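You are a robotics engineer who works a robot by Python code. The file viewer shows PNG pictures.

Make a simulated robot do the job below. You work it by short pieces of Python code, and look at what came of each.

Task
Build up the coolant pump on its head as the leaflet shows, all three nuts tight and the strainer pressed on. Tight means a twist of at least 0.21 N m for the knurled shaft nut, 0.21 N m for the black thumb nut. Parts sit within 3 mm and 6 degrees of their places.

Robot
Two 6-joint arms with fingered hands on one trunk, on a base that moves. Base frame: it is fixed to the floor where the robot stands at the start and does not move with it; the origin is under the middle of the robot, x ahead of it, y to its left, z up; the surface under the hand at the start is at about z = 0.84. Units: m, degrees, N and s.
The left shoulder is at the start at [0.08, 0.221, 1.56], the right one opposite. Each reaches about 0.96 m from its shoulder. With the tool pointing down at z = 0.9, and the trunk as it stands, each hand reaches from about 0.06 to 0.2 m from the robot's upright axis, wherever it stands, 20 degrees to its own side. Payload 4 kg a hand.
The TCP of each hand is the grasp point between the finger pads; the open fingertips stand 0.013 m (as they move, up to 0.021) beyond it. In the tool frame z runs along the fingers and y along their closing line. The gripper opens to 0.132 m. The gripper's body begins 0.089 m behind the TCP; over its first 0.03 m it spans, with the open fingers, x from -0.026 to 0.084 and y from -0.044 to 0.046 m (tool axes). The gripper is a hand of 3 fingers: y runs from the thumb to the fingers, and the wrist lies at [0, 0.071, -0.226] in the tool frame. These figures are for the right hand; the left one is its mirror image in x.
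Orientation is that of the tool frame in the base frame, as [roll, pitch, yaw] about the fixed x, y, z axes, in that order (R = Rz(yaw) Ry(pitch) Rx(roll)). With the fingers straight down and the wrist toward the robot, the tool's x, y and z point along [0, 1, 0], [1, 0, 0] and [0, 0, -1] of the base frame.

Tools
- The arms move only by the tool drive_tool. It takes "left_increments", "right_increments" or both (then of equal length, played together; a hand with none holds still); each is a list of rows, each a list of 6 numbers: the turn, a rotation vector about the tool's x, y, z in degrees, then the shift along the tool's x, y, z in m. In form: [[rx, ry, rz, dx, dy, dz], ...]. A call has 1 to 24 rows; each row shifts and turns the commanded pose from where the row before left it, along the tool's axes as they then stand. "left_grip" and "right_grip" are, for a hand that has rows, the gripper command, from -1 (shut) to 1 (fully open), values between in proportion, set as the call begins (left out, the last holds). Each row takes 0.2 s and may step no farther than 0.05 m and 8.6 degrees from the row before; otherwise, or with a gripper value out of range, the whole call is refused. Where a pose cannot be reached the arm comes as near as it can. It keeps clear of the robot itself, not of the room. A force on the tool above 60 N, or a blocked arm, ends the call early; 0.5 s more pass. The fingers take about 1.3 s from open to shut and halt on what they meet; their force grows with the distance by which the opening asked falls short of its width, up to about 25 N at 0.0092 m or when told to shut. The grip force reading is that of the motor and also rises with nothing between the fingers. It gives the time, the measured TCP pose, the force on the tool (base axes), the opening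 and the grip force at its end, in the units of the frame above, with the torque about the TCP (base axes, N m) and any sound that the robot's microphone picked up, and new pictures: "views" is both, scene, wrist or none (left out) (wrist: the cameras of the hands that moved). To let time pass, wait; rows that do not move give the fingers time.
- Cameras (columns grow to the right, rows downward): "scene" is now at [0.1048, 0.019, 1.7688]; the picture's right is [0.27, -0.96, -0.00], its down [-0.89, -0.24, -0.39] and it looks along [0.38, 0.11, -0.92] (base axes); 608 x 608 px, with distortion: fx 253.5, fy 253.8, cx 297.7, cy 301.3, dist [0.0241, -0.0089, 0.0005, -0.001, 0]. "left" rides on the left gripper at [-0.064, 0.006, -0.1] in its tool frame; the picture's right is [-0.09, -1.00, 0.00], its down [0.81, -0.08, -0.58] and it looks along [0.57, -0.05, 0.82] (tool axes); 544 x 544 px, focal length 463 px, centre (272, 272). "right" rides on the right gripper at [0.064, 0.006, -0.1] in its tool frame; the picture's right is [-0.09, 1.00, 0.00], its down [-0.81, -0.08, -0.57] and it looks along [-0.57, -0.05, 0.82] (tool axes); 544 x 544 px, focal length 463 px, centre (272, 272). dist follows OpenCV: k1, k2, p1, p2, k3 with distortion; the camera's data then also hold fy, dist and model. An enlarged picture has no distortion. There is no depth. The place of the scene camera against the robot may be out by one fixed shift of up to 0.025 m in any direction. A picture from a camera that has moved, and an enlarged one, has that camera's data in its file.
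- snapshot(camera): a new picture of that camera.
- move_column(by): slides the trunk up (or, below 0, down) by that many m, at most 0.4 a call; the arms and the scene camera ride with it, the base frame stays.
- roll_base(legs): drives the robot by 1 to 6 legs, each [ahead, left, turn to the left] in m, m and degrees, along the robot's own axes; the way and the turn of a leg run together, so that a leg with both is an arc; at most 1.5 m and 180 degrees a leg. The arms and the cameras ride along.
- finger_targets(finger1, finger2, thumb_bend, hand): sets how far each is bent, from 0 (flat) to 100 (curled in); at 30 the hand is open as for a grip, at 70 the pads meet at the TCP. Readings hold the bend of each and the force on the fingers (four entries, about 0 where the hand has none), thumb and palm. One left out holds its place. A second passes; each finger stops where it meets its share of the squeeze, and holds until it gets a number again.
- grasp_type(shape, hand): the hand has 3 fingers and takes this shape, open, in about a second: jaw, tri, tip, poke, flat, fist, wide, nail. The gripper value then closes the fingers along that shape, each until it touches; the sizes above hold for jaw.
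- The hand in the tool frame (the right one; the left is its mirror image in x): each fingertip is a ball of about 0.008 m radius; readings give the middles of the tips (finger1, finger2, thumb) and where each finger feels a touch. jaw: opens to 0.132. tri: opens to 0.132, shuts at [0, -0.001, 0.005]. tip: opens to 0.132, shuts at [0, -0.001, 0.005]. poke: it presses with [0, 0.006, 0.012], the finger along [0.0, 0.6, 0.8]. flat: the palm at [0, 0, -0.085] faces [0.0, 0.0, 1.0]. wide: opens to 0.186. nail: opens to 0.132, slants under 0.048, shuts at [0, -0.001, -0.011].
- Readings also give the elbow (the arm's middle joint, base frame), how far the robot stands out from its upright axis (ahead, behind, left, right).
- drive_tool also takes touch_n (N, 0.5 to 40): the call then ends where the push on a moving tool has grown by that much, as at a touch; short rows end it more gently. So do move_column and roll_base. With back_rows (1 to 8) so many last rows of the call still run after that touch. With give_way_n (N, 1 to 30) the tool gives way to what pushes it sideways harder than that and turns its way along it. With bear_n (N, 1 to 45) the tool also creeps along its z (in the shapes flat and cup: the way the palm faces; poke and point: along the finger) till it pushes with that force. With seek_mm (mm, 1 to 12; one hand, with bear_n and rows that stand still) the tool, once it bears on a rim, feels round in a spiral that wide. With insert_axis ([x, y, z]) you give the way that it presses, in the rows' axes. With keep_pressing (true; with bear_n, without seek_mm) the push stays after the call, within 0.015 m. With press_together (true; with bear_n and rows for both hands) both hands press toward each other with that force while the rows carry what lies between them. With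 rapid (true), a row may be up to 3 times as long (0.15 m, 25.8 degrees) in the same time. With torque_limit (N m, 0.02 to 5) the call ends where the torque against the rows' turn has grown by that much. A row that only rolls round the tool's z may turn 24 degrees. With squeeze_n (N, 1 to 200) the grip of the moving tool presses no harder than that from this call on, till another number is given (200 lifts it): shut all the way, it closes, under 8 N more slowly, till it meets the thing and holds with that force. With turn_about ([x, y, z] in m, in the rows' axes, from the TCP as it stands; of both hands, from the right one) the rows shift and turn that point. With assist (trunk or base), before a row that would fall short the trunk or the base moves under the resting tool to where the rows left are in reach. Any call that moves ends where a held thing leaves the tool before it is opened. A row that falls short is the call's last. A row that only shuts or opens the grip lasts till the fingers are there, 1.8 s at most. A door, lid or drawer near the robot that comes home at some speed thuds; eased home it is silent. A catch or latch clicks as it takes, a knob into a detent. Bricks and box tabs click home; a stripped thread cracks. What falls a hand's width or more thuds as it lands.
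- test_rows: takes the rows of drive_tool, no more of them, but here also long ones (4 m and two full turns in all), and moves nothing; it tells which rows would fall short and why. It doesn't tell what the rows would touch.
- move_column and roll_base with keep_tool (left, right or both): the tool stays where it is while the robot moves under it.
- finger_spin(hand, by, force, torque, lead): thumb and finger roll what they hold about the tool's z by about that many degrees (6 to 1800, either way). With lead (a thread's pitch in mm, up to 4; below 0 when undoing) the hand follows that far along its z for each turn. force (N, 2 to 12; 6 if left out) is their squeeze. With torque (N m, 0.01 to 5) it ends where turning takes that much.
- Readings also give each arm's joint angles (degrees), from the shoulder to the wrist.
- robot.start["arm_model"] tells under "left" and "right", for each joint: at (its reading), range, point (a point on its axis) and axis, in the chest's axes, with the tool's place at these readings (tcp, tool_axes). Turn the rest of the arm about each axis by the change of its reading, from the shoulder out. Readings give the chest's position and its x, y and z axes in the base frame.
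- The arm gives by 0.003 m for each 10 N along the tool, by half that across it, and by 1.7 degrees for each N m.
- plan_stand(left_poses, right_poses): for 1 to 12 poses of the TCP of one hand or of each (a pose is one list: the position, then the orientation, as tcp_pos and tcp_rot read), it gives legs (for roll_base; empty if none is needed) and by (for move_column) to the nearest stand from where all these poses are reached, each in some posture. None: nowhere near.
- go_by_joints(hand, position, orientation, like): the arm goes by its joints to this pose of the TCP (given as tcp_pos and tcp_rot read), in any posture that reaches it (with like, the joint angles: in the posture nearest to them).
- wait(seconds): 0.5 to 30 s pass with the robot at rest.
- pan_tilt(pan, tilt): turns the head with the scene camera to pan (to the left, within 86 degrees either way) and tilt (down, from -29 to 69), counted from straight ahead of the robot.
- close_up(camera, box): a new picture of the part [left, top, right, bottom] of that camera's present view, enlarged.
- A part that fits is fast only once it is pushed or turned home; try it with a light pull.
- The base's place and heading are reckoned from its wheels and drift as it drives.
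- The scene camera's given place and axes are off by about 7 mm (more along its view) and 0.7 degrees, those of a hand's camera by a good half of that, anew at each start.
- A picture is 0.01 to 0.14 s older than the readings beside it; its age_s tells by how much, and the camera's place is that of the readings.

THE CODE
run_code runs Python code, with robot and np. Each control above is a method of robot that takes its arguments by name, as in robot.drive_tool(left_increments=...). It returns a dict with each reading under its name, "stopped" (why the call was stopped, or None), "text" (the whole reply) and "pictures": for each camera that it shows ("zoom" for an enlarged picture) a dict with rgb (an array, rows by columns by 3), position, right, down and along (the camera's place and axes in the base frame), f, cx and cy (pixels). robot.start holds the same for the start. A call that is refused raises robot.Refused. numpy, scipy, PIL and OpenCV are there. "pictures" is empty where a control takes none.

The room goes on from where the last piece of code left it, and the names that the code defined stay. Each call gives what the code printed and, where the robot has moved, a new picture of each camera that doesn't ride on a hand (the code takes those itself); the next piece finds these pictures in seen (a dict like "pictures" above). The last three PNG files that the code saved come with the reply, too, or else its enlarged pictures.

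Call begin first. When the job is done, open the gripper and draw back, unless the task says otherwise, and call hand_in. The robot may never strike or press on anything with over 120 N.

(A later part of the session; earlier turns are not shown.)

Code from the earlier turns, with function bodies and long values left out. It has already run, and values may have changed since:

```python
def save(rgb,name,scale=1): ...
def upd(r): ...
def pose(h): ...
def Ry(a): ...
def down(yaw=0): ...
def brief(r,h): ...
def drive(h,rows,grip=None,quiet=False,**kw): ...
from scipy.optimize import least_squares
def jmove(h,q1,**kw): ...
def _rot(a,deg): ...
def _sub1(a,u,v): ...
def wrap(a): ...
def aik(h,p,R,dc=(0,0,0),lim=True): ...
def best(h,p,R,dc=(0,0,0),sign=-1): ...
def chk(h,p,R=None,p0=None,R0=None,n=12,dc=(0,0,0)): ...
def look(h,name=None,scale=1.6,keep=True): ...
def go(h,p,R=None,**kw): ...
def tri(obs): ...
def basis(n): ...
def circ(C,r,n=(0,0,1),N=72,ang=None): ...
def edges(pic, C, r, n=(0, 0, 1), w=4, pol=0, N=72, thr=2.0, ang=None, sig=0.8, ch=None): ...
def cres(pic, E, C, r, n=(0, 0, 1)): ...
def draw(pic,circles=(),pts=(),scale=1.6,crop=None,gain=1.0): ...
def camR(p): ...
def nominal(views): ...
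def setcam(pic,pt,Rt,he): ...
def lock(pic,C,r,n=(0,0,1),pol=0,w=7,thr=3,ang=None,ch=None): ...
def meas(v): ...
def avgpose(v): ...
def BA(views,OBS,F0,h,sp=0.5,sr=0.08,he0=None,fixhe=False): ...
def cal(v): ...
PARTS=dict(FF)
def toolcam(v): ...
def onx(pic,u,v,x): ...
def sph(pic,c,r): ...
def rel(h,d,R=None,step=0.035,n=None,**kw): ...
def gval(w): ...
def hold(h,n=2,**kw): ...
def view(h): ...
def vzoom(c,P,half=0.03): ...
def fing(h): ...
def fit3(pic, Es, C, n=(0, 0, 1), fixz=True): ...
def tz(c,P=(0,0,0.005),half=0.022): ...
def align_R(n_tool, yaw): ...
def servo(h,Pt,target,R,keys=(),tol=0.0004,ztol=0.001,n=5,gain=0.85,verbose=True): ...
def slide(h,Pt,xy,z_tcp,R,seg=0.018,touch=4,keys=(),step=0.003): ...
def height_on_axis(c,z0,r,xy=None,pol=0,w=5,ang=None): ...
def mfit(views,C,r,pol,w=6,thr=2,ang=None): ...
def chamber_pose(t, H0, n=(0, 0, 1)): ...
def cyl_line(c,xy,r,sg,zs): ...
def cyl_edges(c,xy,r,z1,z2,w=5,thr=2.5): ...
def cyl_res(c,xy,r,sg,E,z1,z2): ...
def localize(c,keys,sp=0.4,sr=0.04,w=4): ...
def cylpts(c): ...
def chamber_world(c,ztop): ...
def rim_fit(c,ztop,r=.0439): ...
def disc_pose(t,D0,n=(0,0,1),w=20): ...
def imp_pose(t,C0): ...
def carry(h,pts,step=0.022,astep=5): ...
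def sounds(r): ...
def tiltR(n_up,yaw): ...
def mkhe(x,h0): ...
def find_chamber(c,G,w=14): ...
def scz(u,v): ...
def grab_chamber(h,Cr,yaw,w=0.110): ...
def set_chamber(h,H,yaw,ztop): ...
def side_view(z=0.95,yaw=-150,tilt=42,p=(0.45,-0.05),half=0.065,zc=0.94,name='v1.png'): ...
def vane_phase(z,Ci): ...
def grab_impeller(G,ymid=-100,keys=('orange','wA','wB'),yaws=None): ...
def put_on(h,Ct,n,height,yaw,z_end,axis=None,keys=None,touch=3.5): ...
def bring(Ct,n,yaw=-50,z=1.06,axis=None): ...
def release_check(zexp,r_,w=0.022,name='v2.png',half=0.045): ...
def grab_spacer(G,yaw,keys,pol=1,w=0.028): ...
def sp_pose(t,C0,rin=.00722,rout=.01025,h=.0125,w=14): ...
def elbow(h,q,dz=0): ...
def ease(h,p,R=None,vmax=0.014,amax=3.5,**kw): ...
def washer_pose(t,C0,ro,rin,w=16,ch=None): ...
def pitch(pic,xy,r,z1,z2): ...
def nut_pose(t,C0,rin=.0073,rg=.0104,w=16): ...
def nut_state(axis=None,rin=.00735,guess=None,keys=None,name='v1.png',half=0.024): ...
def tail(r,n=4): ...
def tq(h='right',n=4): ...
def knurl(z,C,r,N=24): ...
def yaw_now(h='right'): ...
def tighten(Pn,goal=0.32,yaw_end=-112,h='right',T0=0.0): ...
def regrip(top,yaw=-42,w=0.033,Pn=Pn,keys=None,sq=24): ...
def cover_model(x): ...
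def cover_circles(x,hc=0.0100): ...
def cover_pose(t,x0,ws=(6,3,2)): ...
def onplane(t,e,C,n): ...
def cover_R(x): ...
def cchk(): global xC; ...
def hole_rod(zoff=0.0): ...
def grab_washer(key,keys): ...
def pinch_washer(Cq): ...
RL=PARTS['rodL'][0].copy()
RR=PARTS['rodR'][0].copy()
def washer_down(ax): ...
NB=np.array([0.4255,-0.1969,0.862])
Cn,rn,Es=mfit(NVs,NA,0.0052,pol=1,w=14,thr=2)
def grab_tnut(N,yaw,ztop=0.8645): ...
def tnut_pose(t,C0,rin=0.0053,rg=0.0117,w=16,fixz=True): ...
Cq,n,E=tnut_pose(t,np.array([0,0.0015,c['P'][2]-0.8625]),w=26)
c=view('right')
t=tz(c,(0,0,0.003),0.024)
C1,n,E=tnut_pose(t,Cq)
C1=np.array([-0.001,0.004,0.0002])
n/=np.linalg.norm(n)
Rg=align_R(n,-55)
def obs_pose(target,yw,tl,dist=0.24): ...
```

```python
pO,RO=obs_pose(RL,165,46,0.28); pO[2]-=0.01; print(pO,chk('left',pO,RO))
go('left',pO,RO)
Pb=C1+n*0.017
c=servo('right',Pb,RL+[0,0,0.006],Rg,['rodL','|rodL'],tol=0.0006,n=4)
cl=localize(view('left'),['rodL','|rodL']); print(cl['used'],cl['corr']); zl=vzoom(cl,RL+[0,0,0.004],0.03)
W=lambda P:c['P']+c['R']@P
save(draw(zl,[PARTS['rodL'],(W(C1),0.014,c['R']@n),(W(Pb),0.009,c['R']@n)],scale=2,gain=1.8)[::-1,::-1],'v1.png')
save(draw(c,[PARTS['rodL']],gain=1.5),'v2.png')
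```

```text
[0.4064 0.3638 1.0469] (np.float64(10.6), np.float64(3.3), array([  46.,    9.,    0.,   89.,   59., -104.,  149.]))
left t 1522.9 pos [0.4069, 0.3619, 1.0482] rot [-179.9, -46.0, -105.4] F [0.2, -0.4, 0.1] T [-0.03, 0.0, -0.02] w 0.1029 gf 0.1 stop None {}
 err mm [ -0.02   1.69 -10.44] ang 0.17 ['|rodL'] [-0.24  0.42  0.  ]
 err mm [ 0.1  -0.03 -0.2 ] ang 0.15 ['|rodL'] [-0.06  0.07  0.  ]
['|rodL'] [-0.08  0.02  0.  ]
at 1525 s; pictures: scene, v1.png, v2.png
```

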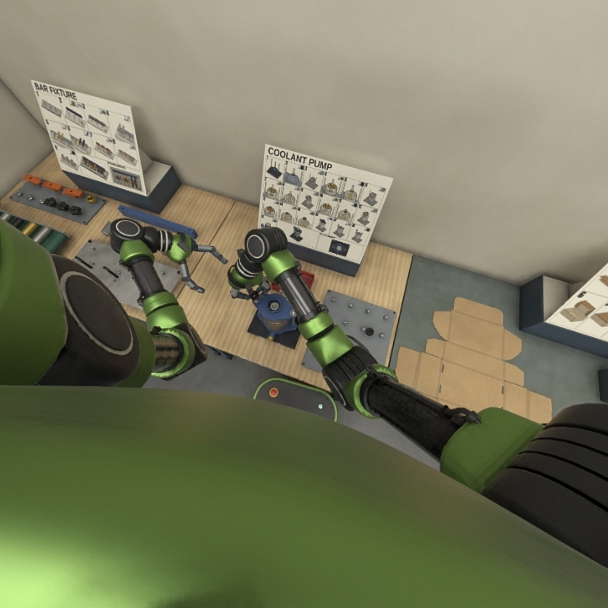

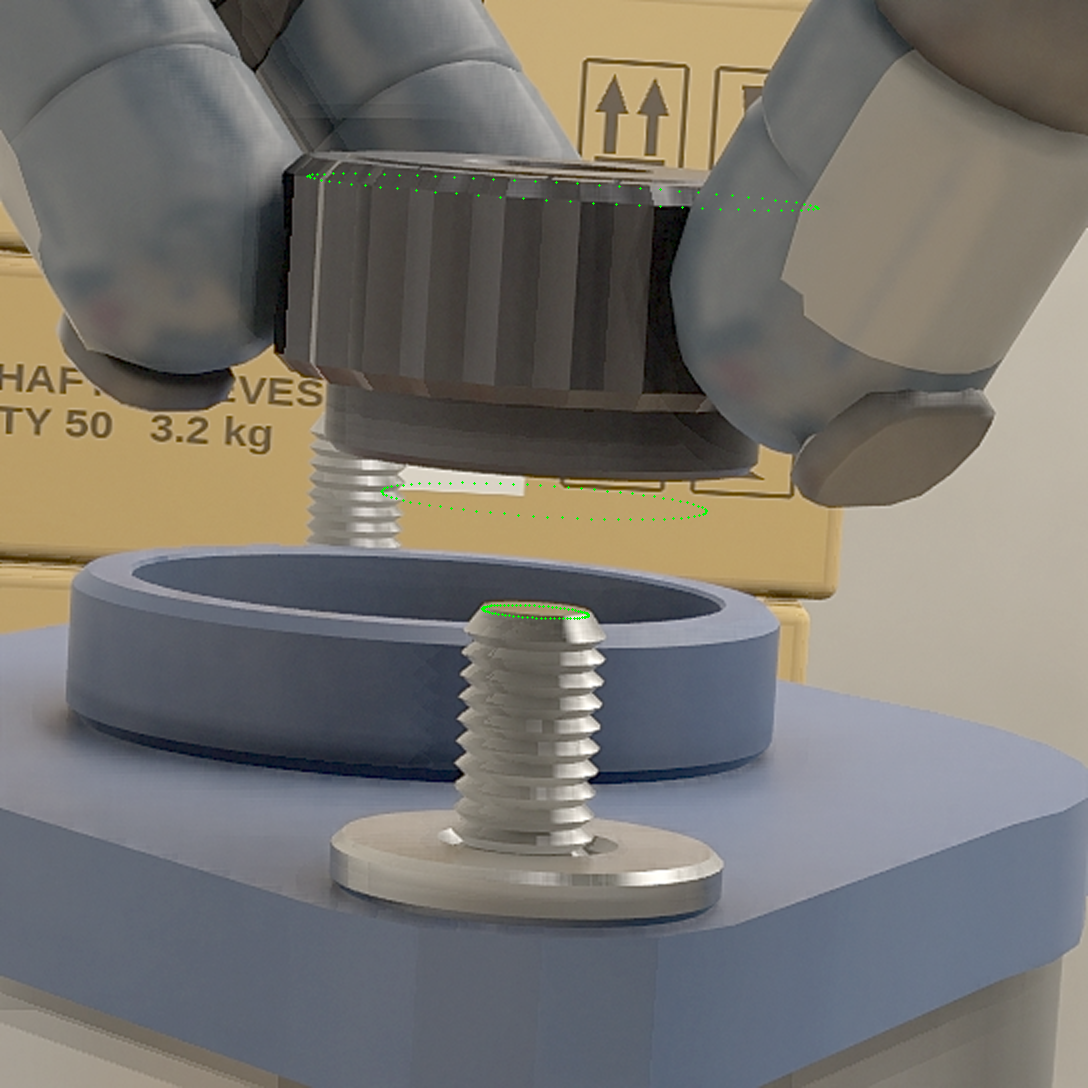

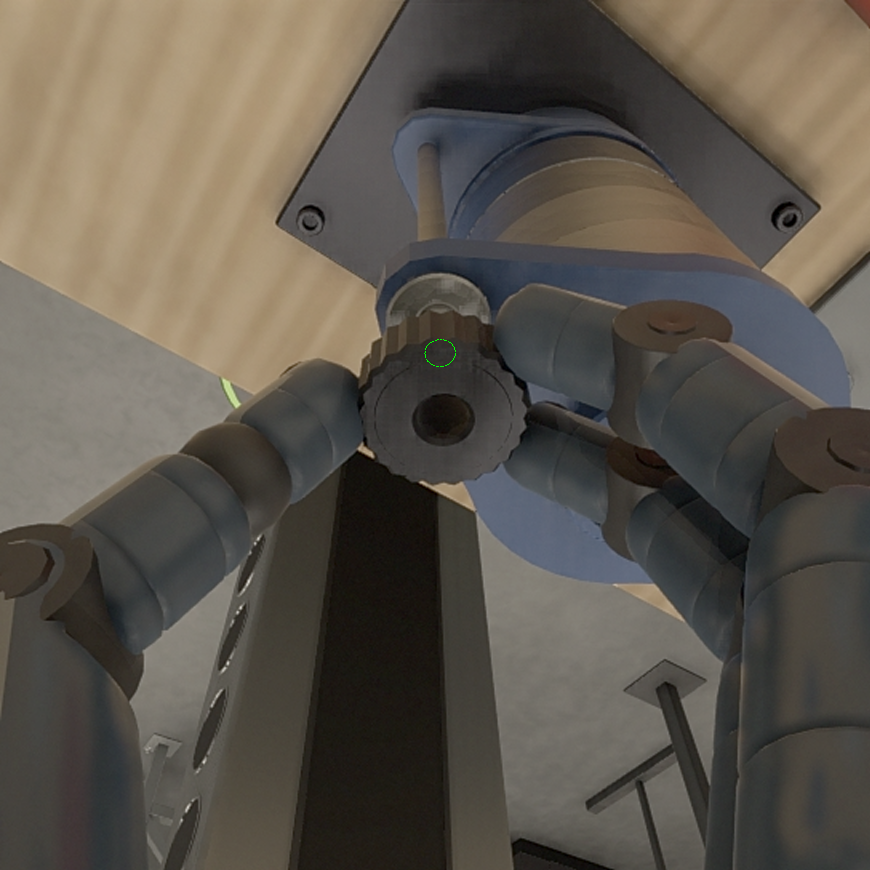

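```python
C1=np.array([-0.0006,0.004,-0.0005]); Pb=C1+n*0.016
r=rel('right',[0,0,-0.005],step=0.001,touch_n=3)
def watch(ax,name='v1.png',zc=1.034,half=0.026,circles=()):
    zl=vzoom(cl,np.r_[ax[:2],zc],half)
    im=draw(zl,[(np.r_[ax[:2],1.023],0.0104),(np.r_[ax[:2],1.039],0.014)]+list(circles),scale=1.6,gain=1.8)[::-1,::-1]
    if name: save(im,name)
    return zl,im
watch(RL,'v1.png')
r=rel('right',[0,0,-0.014],step=0.0007,touch_n=3); fing('right')
c=localize(view('right'),['|rodL']); print('bottom rel tip',(c['P']+c['R']@Pb-RL)*1e3)
watch(RL,'v2.png');
```

```text
right t 1526.8 pos [0.3719, 0.2135, 1.0548] rot [178.8, 0.1, 35.2] F [-0.9, 0.6, -0.5] T [0.0, -0.05, 0.0] w 0.0237 gf 7.3 stop None {}
right t 1531.2 pos [0.3716, 0.2125, 1.0424] rot [178.8, 0.1, 35.1] F [-0.4, -2.9, 1.0] T [-0.02, 0.03, -0.03] w 0.0242 gf 6.6 stop stopped in row 20 (right hand): the force on the tool changed by as much as was asked; the commanded pose now lies on the row's line, as far along as the tool got {}
{'right_bend': [63.0, 63.0, 64.0], 'right_finger forces': [3.7, 4.2, 0.0, 0.1, 5.7, 0.0], 'right_fingertips': [[0.0121, 0.0194, 0.0053], [-0.0122, 0.0209, 0.0047], [0.0003, -0.0186, 0.0042]], 'right_touch': [[0.009, 0.0143, 0.003], [-0.0076, 0.0163, 0.0048], [-0.0002, -0.0108, 0.004]]}
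bottom rel tip [ 0.4233  0.9154 -8.4686]
at 1532 s; pictures: scene, v1.png, v2.png
```

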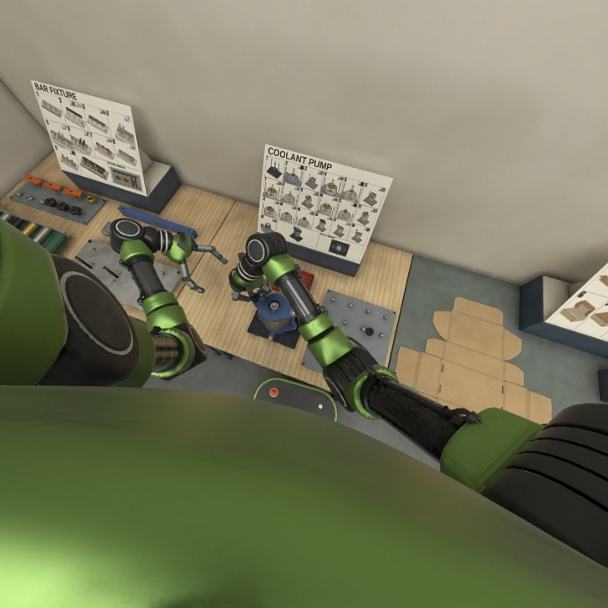

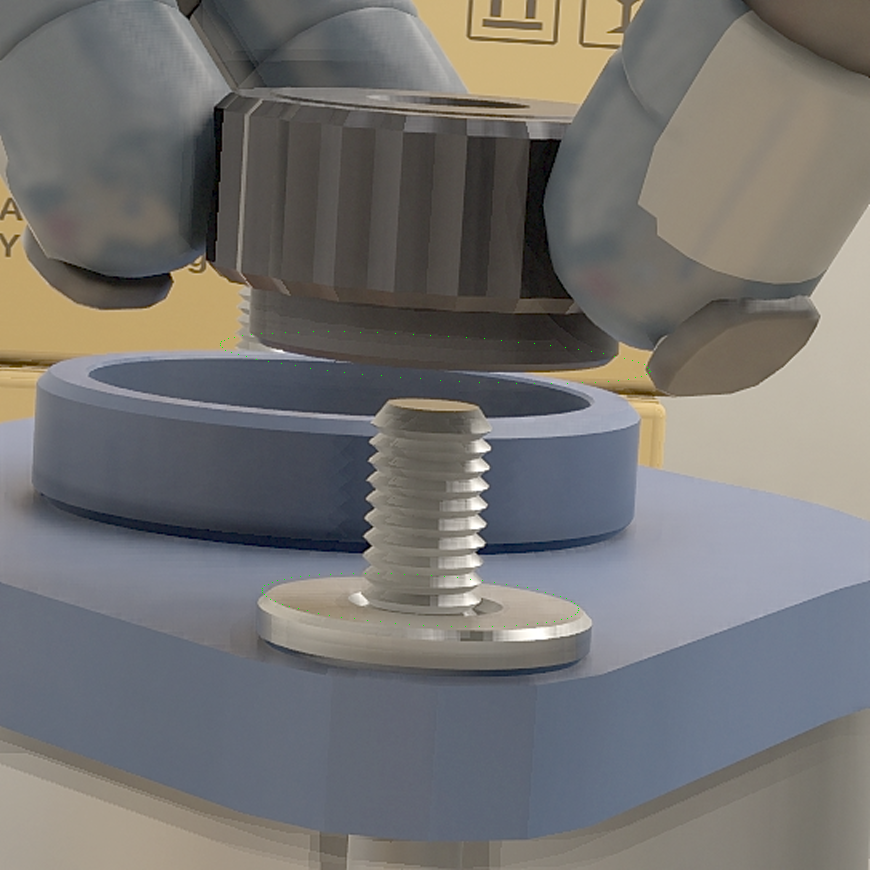

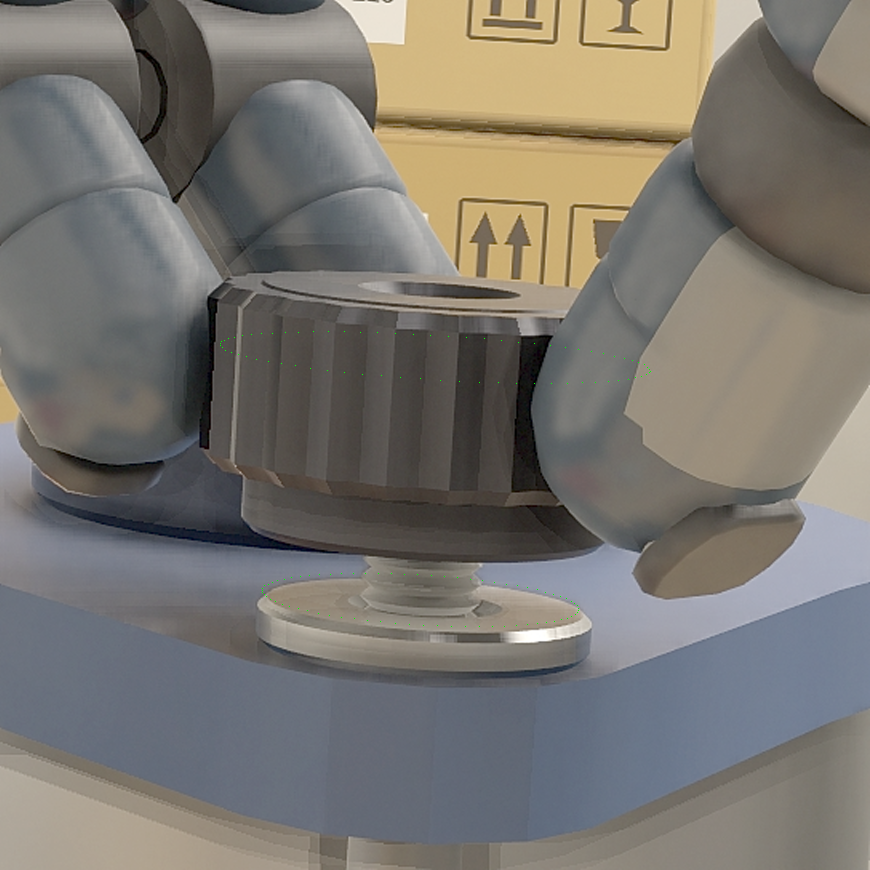

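```python
r=rel('right',[-0.0002,-0.0007,0],quiet=True)
r=hold('right',4,bear_n=2.5); zl,im0=watch(RL,None)
r=upd(robot.finger_spin(hand='right',by=360,force=6,torque=0.15,lead=1.25)); brief(r,'right'); tail(r,3); fing('right')
zl,im1=watch(RL,None); save(np.hstack([im0,im1]),'v1.png')
```

```text
right t 1533.2 pos [0.3713, 0.2125, 1.0424] rot [178.8, 0.0, 35.1] F [1.6, -3.0, 1.7] T [0.0, 0.0, 0.02] w 0.0236 gf 6.8 stop None {}
right t 1583.4 pos [0.373, 0.208, 1.0406] rot [178.9, 0.2, 35.5] F [0.1, -0.7, -0.5] T [-0.03, -0.03, -0.02] w 0.0322 gf 0.0 stop None {}
head pan, tilt: [15.4, 66.7]
fingers rolled: 360.0
strokes: 7
{'right_bend': [60.0, 60.0, 60.0], 'right_finger forces': [0.0, 0.0, 0.0, 0.1, 0.0, 0.0], 'right_fingertips': [[0.012, 0.0243, 0.0057], [-0.012, 0.0247, 0.0042], [0.0005, -0.0252, 0.0039]]}
at 1583 s; pictures: scene, v1.png
```

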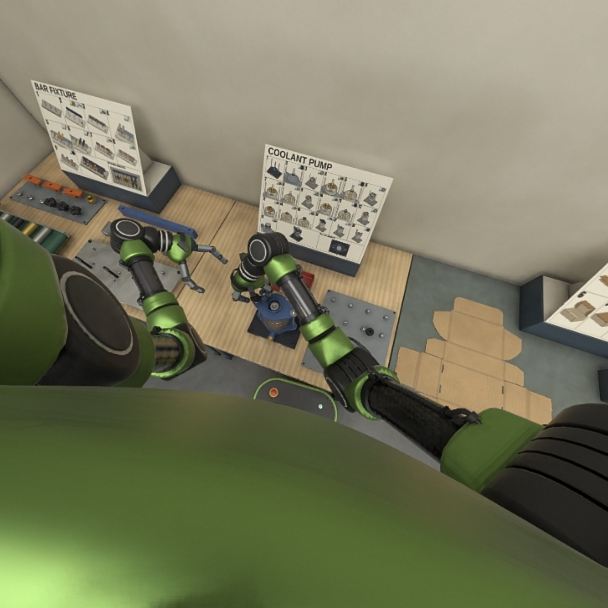

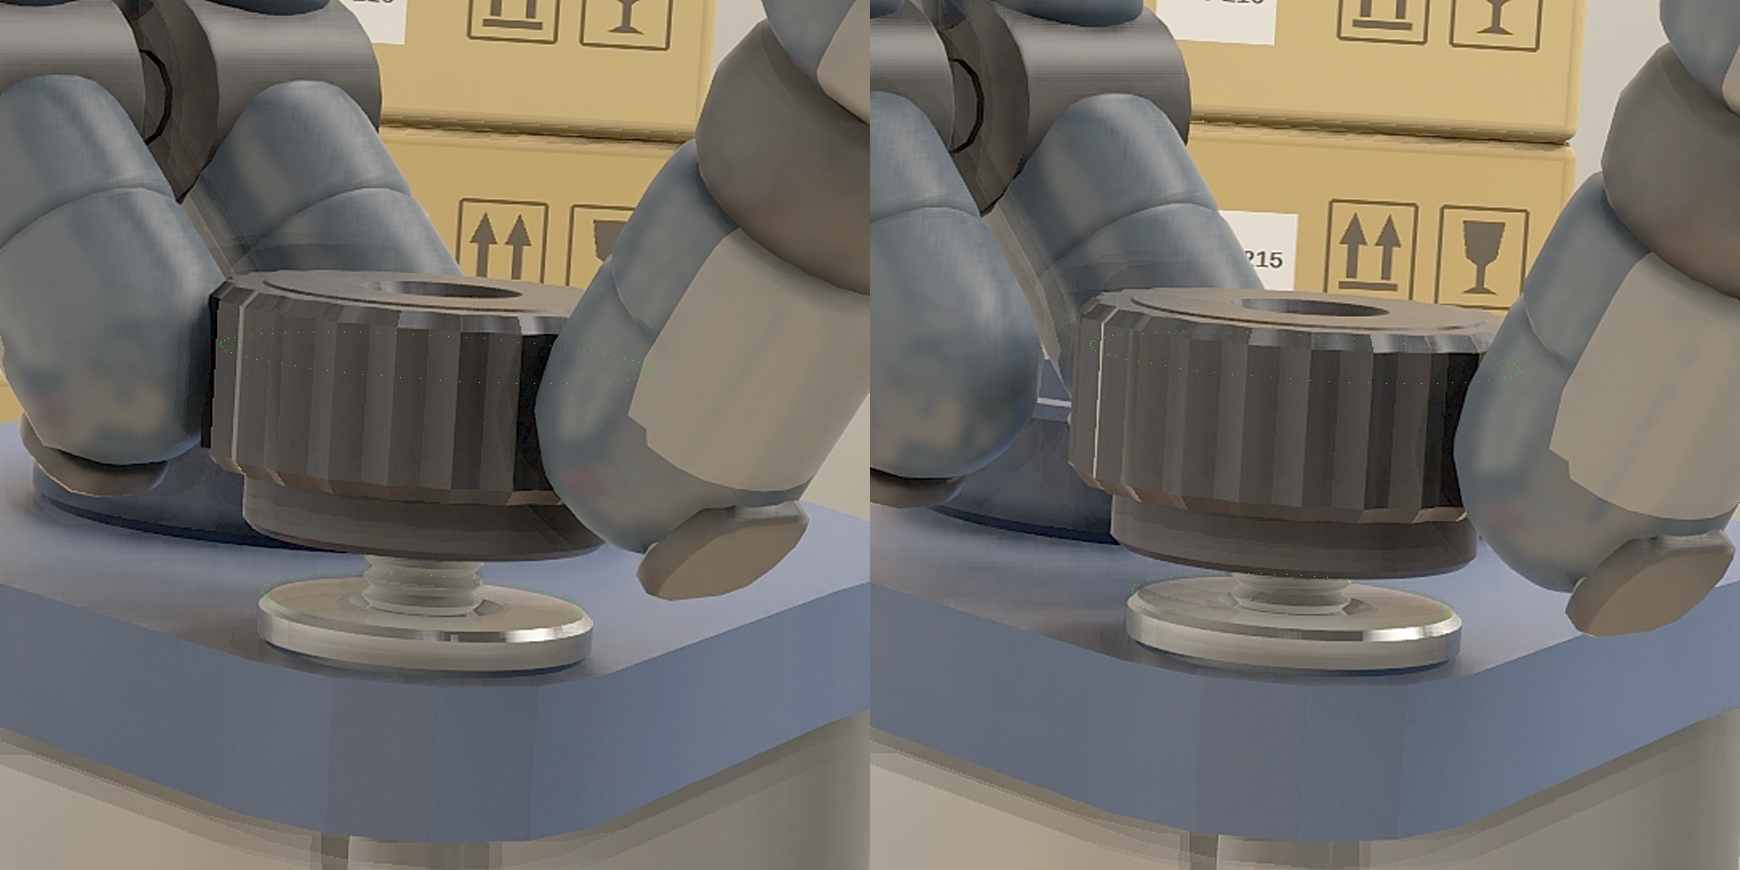

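```python
ims=[]
for k in range(2):
    r=upd(robot.finger_spin(hand='right',by=360,force=6,torque=0.15,lead=1.25)); brief(r,'right'); tail(r,2)
    print([l for l in r['text'].split('\n') if not l.startswith(('left','right'))][:3])
    ims.append(watch(RL,None)[1])
save(np.hstack(ims),'v1.png')
```

```text
right t 1635.5 pos [0.3718, 0.2076, 1.0399] rot [179.4, 0.7, 35.2] F [0.9, -0.7, -0.1] T [-0.01, 0.01, 0.01] w 0.0314 gf 0.1 stop None {}
fingers rolled: 360.0
strokes: 7
['time_s: 1635.5', 'trunk travel left (down, up): [-0.812, 0.028]', 'robot x, y, heading: [-0.0041, -0.0009, 0.0]']
right t 1685.9 pos [0.3743, 0.2086, 1.0397] rot [179.5, 1.1, 35.3] F [-0.2, -0.1, 0.4] T [-0.02, 0.0, -0.01] w 0.0282 gf 0.0 stop None {}
fingers rolled: 360.0
strokes: 7
['time_s: 1685.9', 'trunk travel left (down, up): [-0.812, 0.028]', 'robot x, y, heading: [-0.0041, -0.0009, 0.0]']
at 1686 s; pictures: scene, v1.png
```

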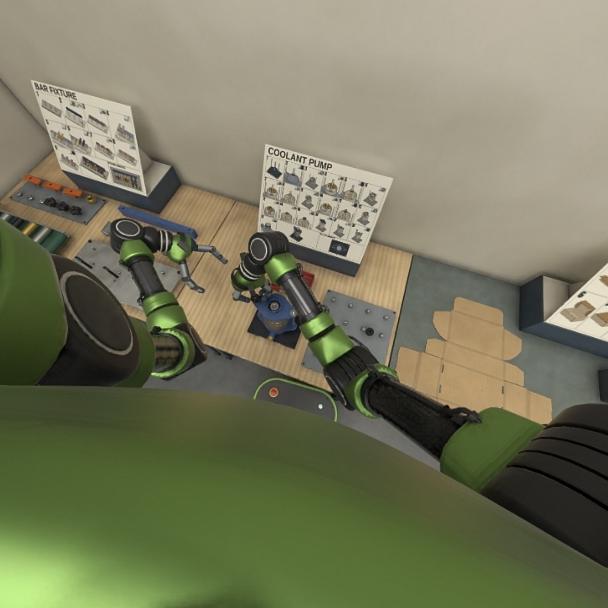

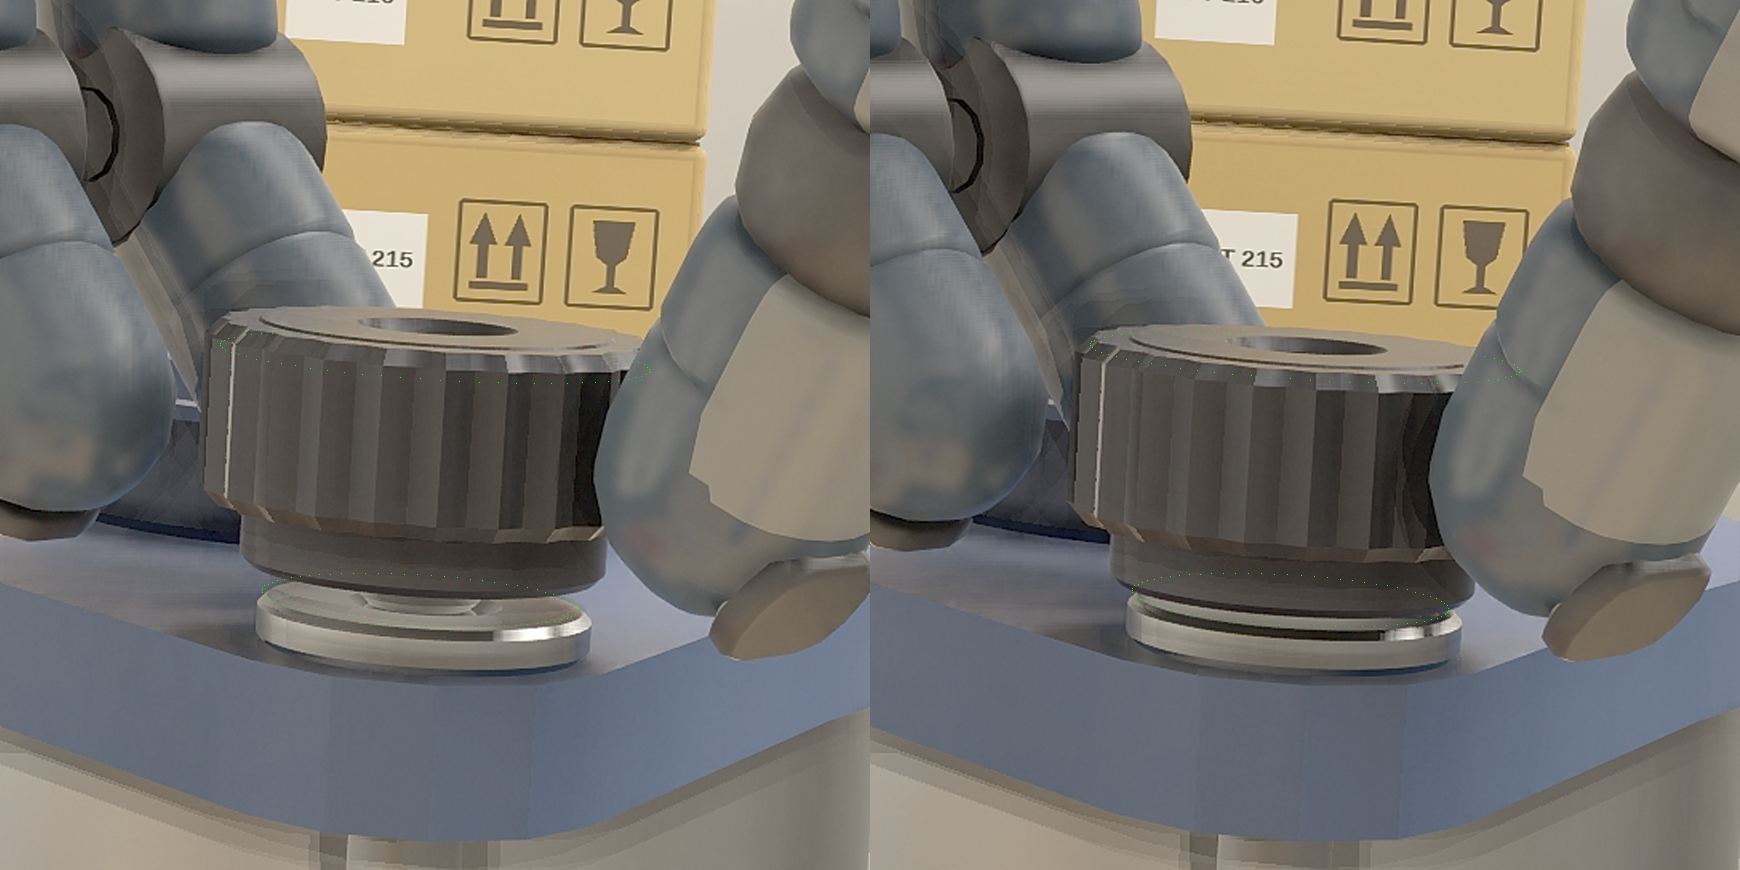

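```python
r=upd(robot.finger_spin(hand='right',by=180,force=6,torque=0.15,lead=1.25)); brief(r,'right'); tail(r,3)
watch(RL,'v2.png')
hold('right',2,grip=gval(0.036),quiet=True)
rel('right',[0,0,0.038],step=0.006,quiet=True)
go('right',[0.385,-0.02,1.075],down(-90),quiet=True)
go('right',[0.42,-0.17,0.95],down(-130),quiet=True)
go('right',NB+[0,0,0.04],down(-160),quiet=True)
c=view('right'); z=vzoom(c,NB,0.05); G,rr,E=lock(z,NB+[0,0,0.0015],.0053,pol=1,w=24,thr=2); print(G,rr)
Rp=down(-162); tips=[G+Rp@np.array(v) for v in ([0.012,0.026,0.005],[-0.012,0.026,0.005],[0,-0.029,0.005])]
save(draw(z,[(G,rr)]+[(p,0.008) for p in tips],gain=1.8),'v1.png')
```

```text
right t 1715.0 pos [0.3714, 0.2094, 1.0382] rot [179.7, 1.0, 35.3] F [0.1, -0.2, -0.1] T [0.01, 0.0, -0.02] w 0.0308 gf 0.1 stop None {}
head pan, tilt: [15.4, 66.7]
fingers rolled: 180.0
strokes: 4
[ 0.4254 -0.1959  0.8635] 0.005257746809592042
at 1724 s; pictures: scene, v2.png, v1.png
```

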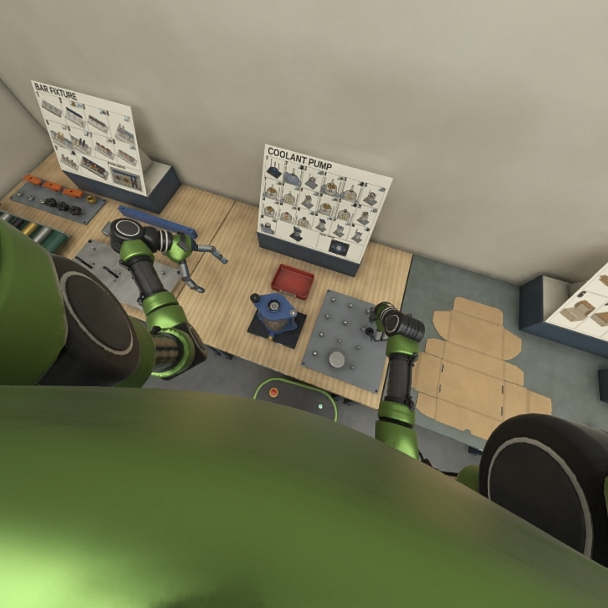

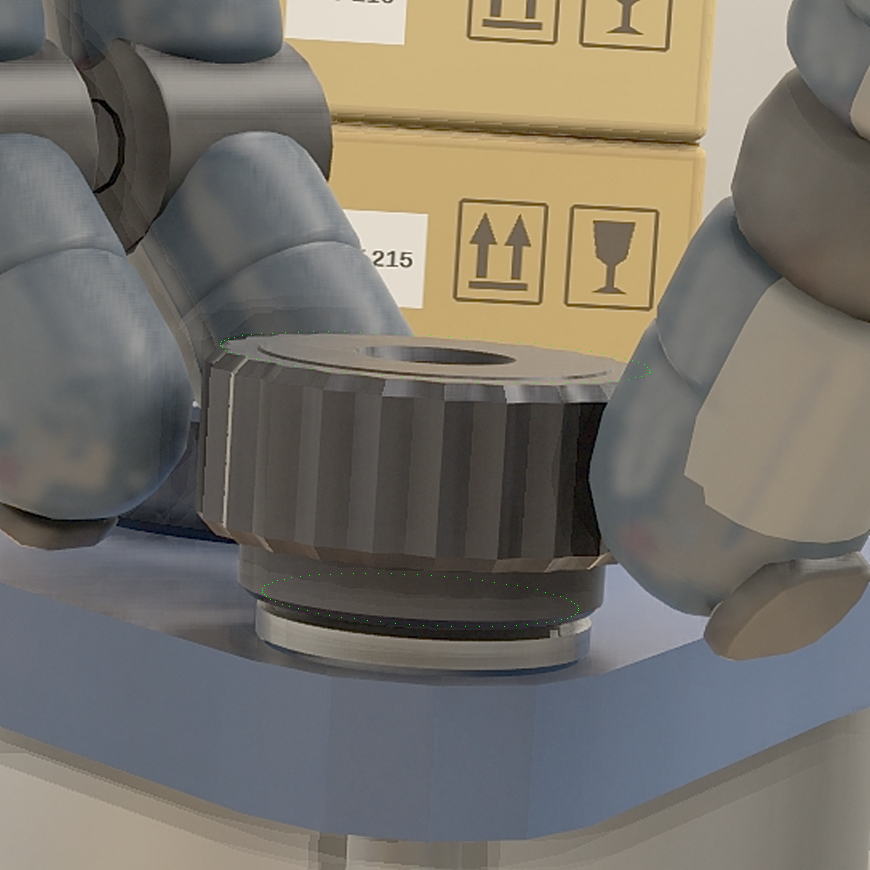

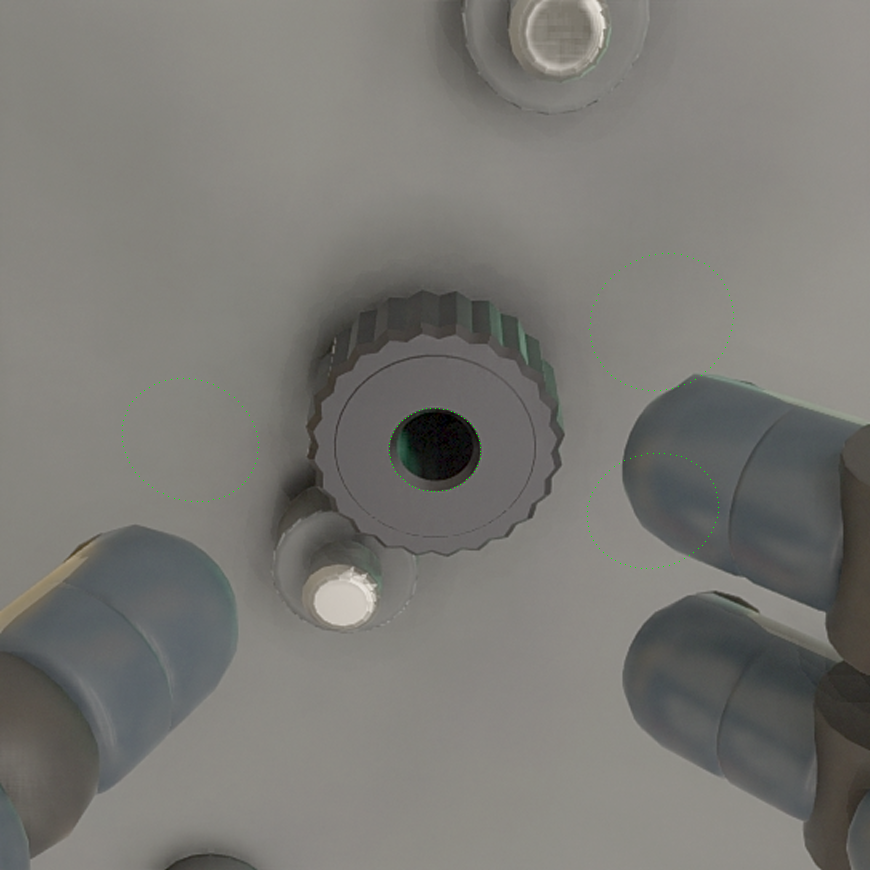

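```python
Cq,rn,r=grab_tnut(G,-160,ztop=0.8635)
assert not r['stopped']
drive('right',[[0,0,0,float(Cq[0]*0.7),float((Cq[1]-0.002)*0.7),0]],quiet=True)
r=rel('right',[0,0,-0.004],step=0.0007,touch_n=2.5); fing('right')
r=rel('right',[0,0,0.0003],quiet=True)
r=hold('right',2,grip=-1,squeeze_n=7,quiet=True); r=hold('right',2); fing('right')
c=view('right'); t=tz(c,(0,0,0.003),0.024); Cq,n,E=tnut_pose(t,np.array([0,0.003,-0.0003]),w=30)
r=rel('right',[0,0,0.012],step=0.002); r=rel('right',[0,0,0.015],step=0.005); fing('right')
c=view('right'); t=tz(c,(0,0,0.003),0.024); C1,n,E=tnut_pose(t,Cq); save(draw(t,[],E,gain=1.8),'v2.png')
```

```text
[ 0.4258 -0.195   0.8635] 0.00528612065671282 72
 err mm [ -0.16   0.51 -12.76] ang 0.24 [] [0. 0. 0.]
 err mm [0.4  1.21 0.32] ang 0.22 [] [0. 0. 0.]
 err mm [-0.29 -0.14 -1.4 ] ang 0.36 [] [0. 0. 0.]
 err mm [-0.36 -0.07  0.29] ang 0.19 [] [0. 0. 0.]
[ 0.4261 -0.1954  0.8635] 0.005303473128053059 72
right t 1731.1 pos [0.4266, -0.1952, 0.8656] rot [180.0, 0.0, -70.3] F [-0.6, -0.9, 0.0] T [0.0, 0.0, 0.01] w 0.0372 gf 0.1 stop None {}
{'right_bend': [59.0, 59.0, 59.0], 'right_finger forces': [0.1, 0.0, 0.0, 0.0, 0.0, 0.1], 'right_fingertips': [[0.0115, 0.0265, 0.005], [-0.0116, 0.0273, 0.0063], [-0.0003, -0.0276, 0.0037]]}
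in tool [0.     0.0012 0.0022] 0.005283315711485323
right t 1733.8 pos [0.4285, -0.1943, 0.8627] rot [-179.9, 0.0, -70.2] F [0.4, -0.4, 2.0] T [-0.01, 0.05, -0.01] w 0.0376 gf 0.0 stop stopped in row 6 (right hand): the force on the tool changed by as much as was asked; the commanded pose now lies on the row's line, as far along as the tool got {}
{'right_bend': [59.0, 58.0, 59.0], 'right_finger forces': [0.0, 1.4, 0.0, 0.0, 0.2, 0.0], 'right_fingertips': [[0.0115, 0.0265, 0.005], [-0.0116, 0.0269, 0.0039], [-0.0003, -0.0276, 0.0037]], 'right_touch': [None, [-0.0108, 0.0267, 0.015], None]}
right t 1736.3 pos [0.4284, -0.1946, 0.8626] rot [-179.9, 0.0, -70.2] F [-0.2, -0.4, 0.1] T [-0.02, 0.03, -0.02] w 0.0234 gf 7.0 stop None {}
{'right_bend': [63.0, 63.0, 63.0], 'right_finger forces': [2.4, 3.3, 0.1, 0.0, 5.7, 0.1], 'right_fingertips': [[0.0118, 0.0198, 0.0043], [-0.0116, 0.0189, 0.0049], [0.0006, -0.0207, 0.003]], 'right_touch': [[0.0083, 0.0136, 0.0045], [-0.0086, 0.0143, 0.0049], [0.001, -0.0128, 0.004]]}
  tnut [-0.0006  0.0028 -0.0003] [ 0.0027 -0.0088  1.    ] r 5.32 11.69 72 70 0.29
right t 1738.7 pos [0.4279, -0.196, 0.876] rot [-179.8, 0.0, -70.2] F [0.0, -0.5, -0.5] T [0.01, -0.03, -0.01] w 0.0234 gf 7.0 stop None {}
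right t 1739.9 pos [0.4263, -0.1952, 0.8895] rot [-180.0, 0.1, -70.4] F [0.2, 0.3, -0.2] T [-0.03, 0.04, 0.01] w 0.0234 gf 7.1 stop None {}
{'right_bend': [63.0, 63.0, 63.0], 'right_finger forces': [2.4, 3.2, 0.0, 0.1, 5.6, 0.0], 'right_fingertips': [[0.0118, 0.0198, 0.0043], [-0.0116, 0.0189, 0.0049], [0.0006, -0.0207, 0.003]], 'right_touch': [[0.0078, 0.0136, 0.0047], [-0.0094, 0.0138, 0.0056], [0.0008, -0.0129, 0.0041]]}
  tnut [-0.0005  0.0028 -0.0003] [-0.0054 -0.0148  0.9999] r 5.32 11.67 72 70 0.3
at 1740 s; pictures: scene, v1.png, v2.png
```

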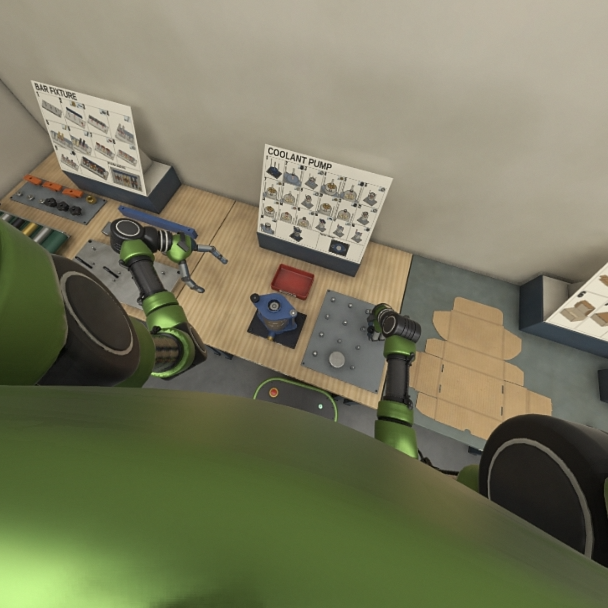

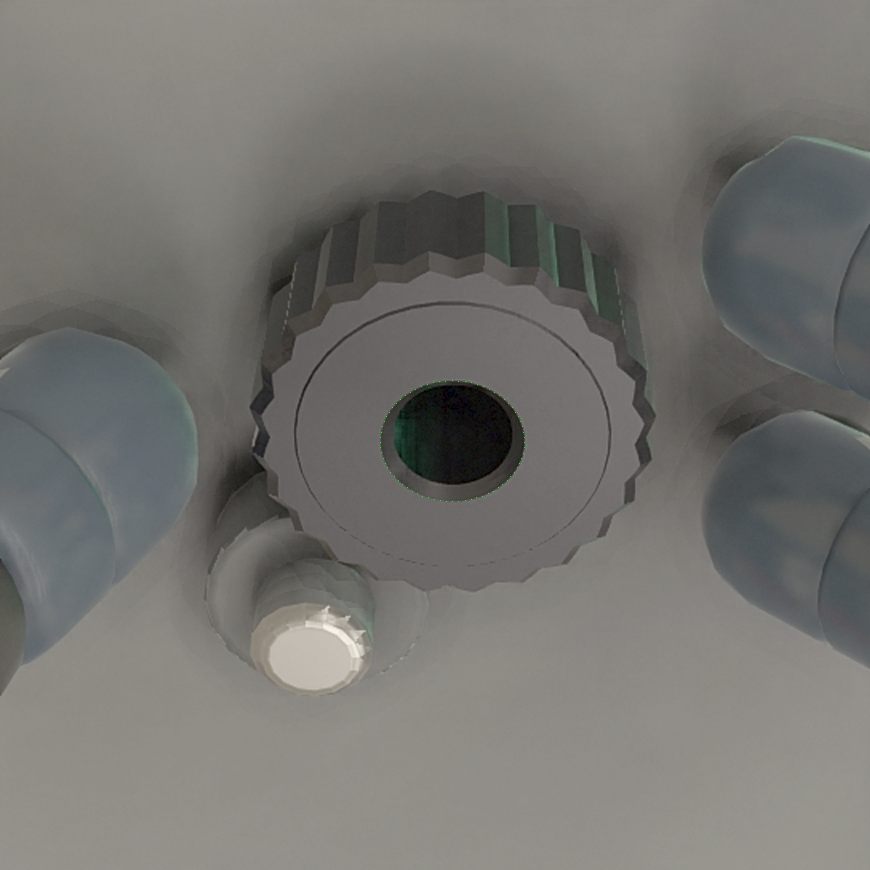

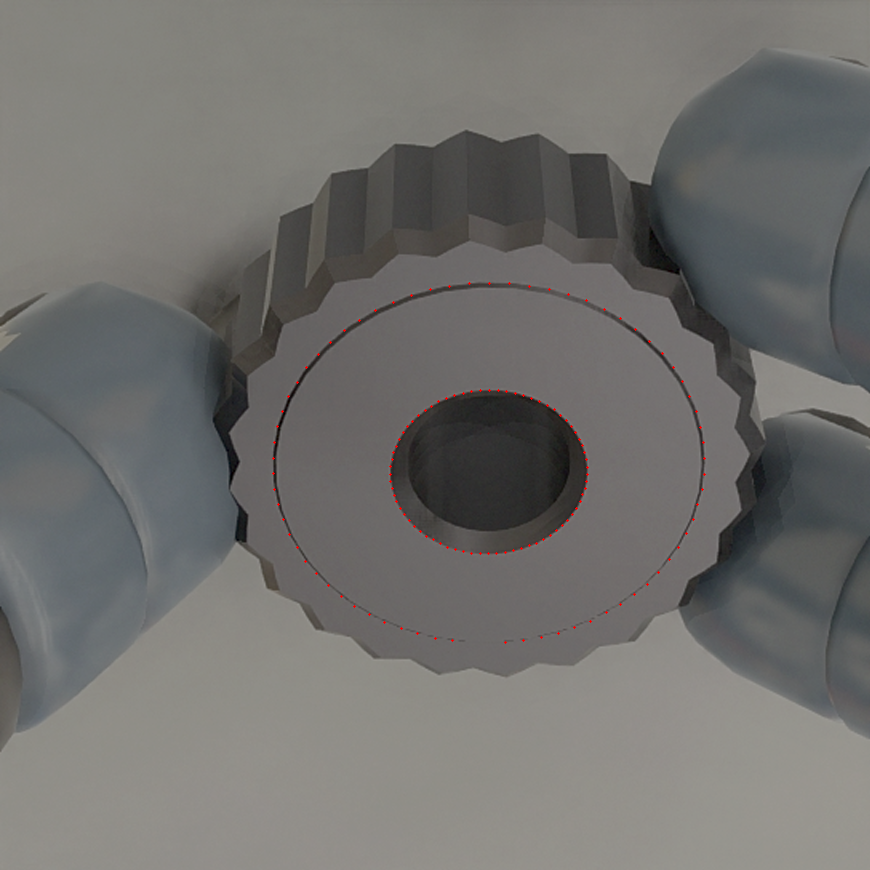

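```python
C1=np.array([-0.0004,0.0028,-0.0005]); n=np.array([0,-0.01,1.]); n/=np.linalg.norm(n); Pb=C1+n*0.016
Rg=align_R(n,-65)
ease('right',[0.42,-0.16,0.96],down(-120)); ease('right',[0.385,-0.02,1.075],down(-90)); ease('right',np.r_[(RR-Rg@C1)[:2],1.068],Rg)
pO2=np.array([0.475,0.29,1.05]); RO2=down(152)@Ry(42); print(chk('left',pO2,RO2))
go('left',pO2,RO2,quiet=True)
c=servo('right',Pb,RR+[0,0,0.005],Rg,['collar','shaft','|rodR'],tol=0.0005,n=4)
cl=localize(view('left'),['|rodL','|rodR']); print(cl['used'],cl['corr'])
W=lambda P:c['P']+c['R']@P
watch(RR,'v1.png',zc=1.038,half=0.03,circles=[PARTS['rodR'],(W(C1),0.014,c['R']@n),(W(Pb),0.012,c['R']@n)]);
```

```text
(np.float64(10.8), np.float64(1.4), array([  30.,   14.,    0.,   85.,   56., -100.,  148.]))
 err mm [ 1.85  0.13 -9.7 ] ang 0.41 ['collar', 'shaft'] [-0.76 -0.23  0.25]
 err mm [-0.28  0.14 -1.04] ang 0.37 ['collar', 'shaft', '|rodR'] [-0.66  0.03  0.32]
 err mm [0.28 0.13 0.11] ang 0.36 ['collar', 'shaft', '|rodR'] [ 0.41  0.07 -0.3 ]
['|rodL'] [ 0.25 -0.19 -0.  ]
at 1757 s; pictures: scene, v1.png
```

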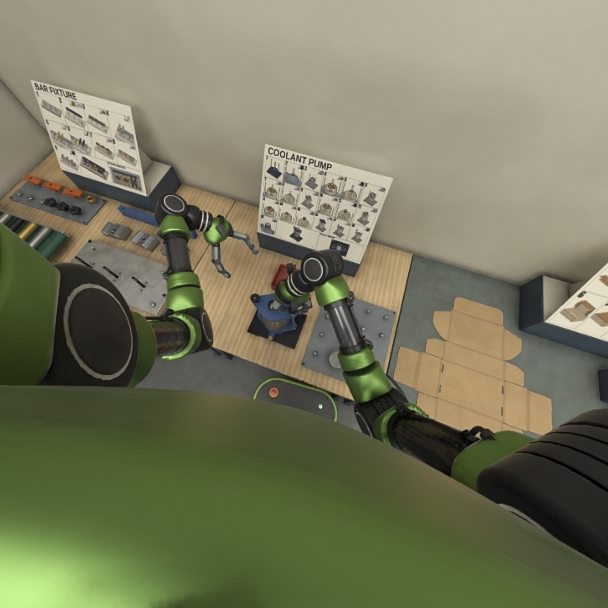

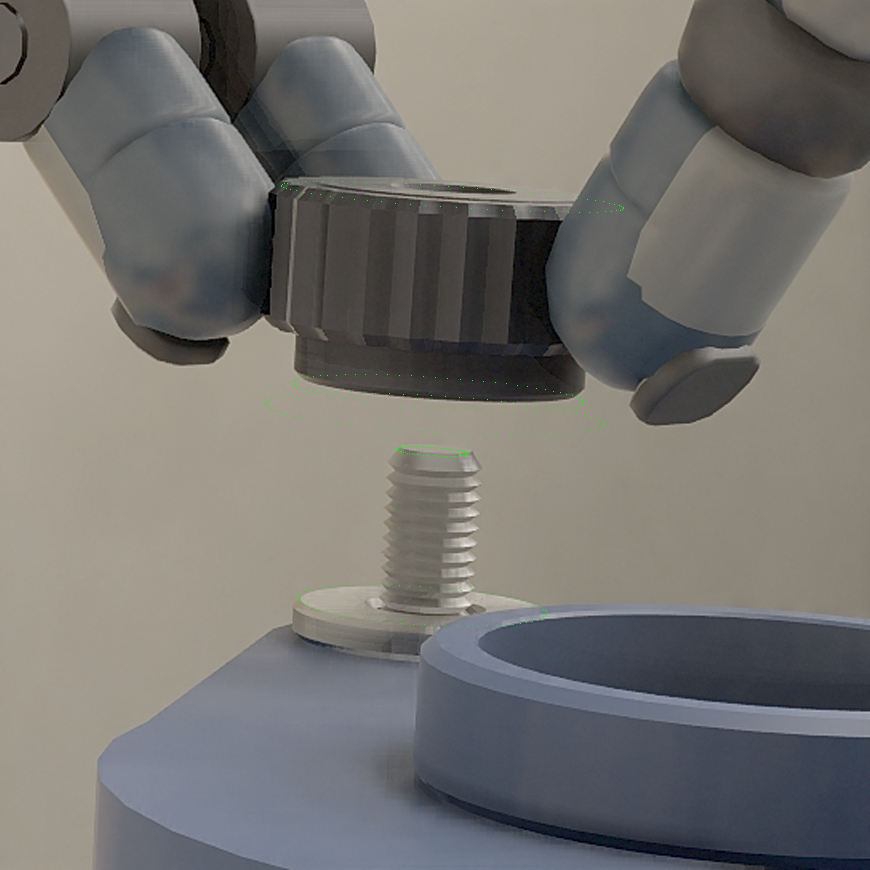

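```python
r=rel('right',[0.0002,0,-0.0165],step=0.0007,touch_n=3); fing('right')
c=localize(view('right'),['collar','shaft','|rodR']); print('bottom rel tip',(c['P']+c['R']@Pb-RR)*1e3, tq('right',3))
watch(RR,'v1.png',half=0.03);
```

```text
right t 1761.7 pos [0.3617, 0.0825, 1.0429] rot [179.1, -0.2, 25.0] F [-1.4, 1.0, -1.6] T [0.02, 0.02, -0.01] w 0.0232 gf 7.2 stop stopped in row 21 (right hand): the force on the tool changed by as much as was asked; the commanded pose now lies on the row's line, as far along as the tool got {}
{'right_bend': [64.0, 63.0, 63.0], 'right_finger forces': [2.5, 2.9, 0.0, 0.0, 6.3, 0.0], 'right_fingertips': [[0.0118, 0.0198, 0.0043], [-0.0116, 0.0189, 0.0049], [0.0006, -0.0207, 0.003]], 'right_touch': [[0.0078, 0.0141, 0.0047], [-0.0084, 0.0134, 0.0053], [0.0007, -0.0124, 0.0036]]}
bottom rel tip [-0.0076 -0.7326 -8.5777] (array([0.0167, 0.0267, 0.0067]), array([-1.3667,  0.8667, -1.3667]), array([0.017 , 0.0249, 0.0047]))
at 1764 s; pictures: scene, v1.png
```

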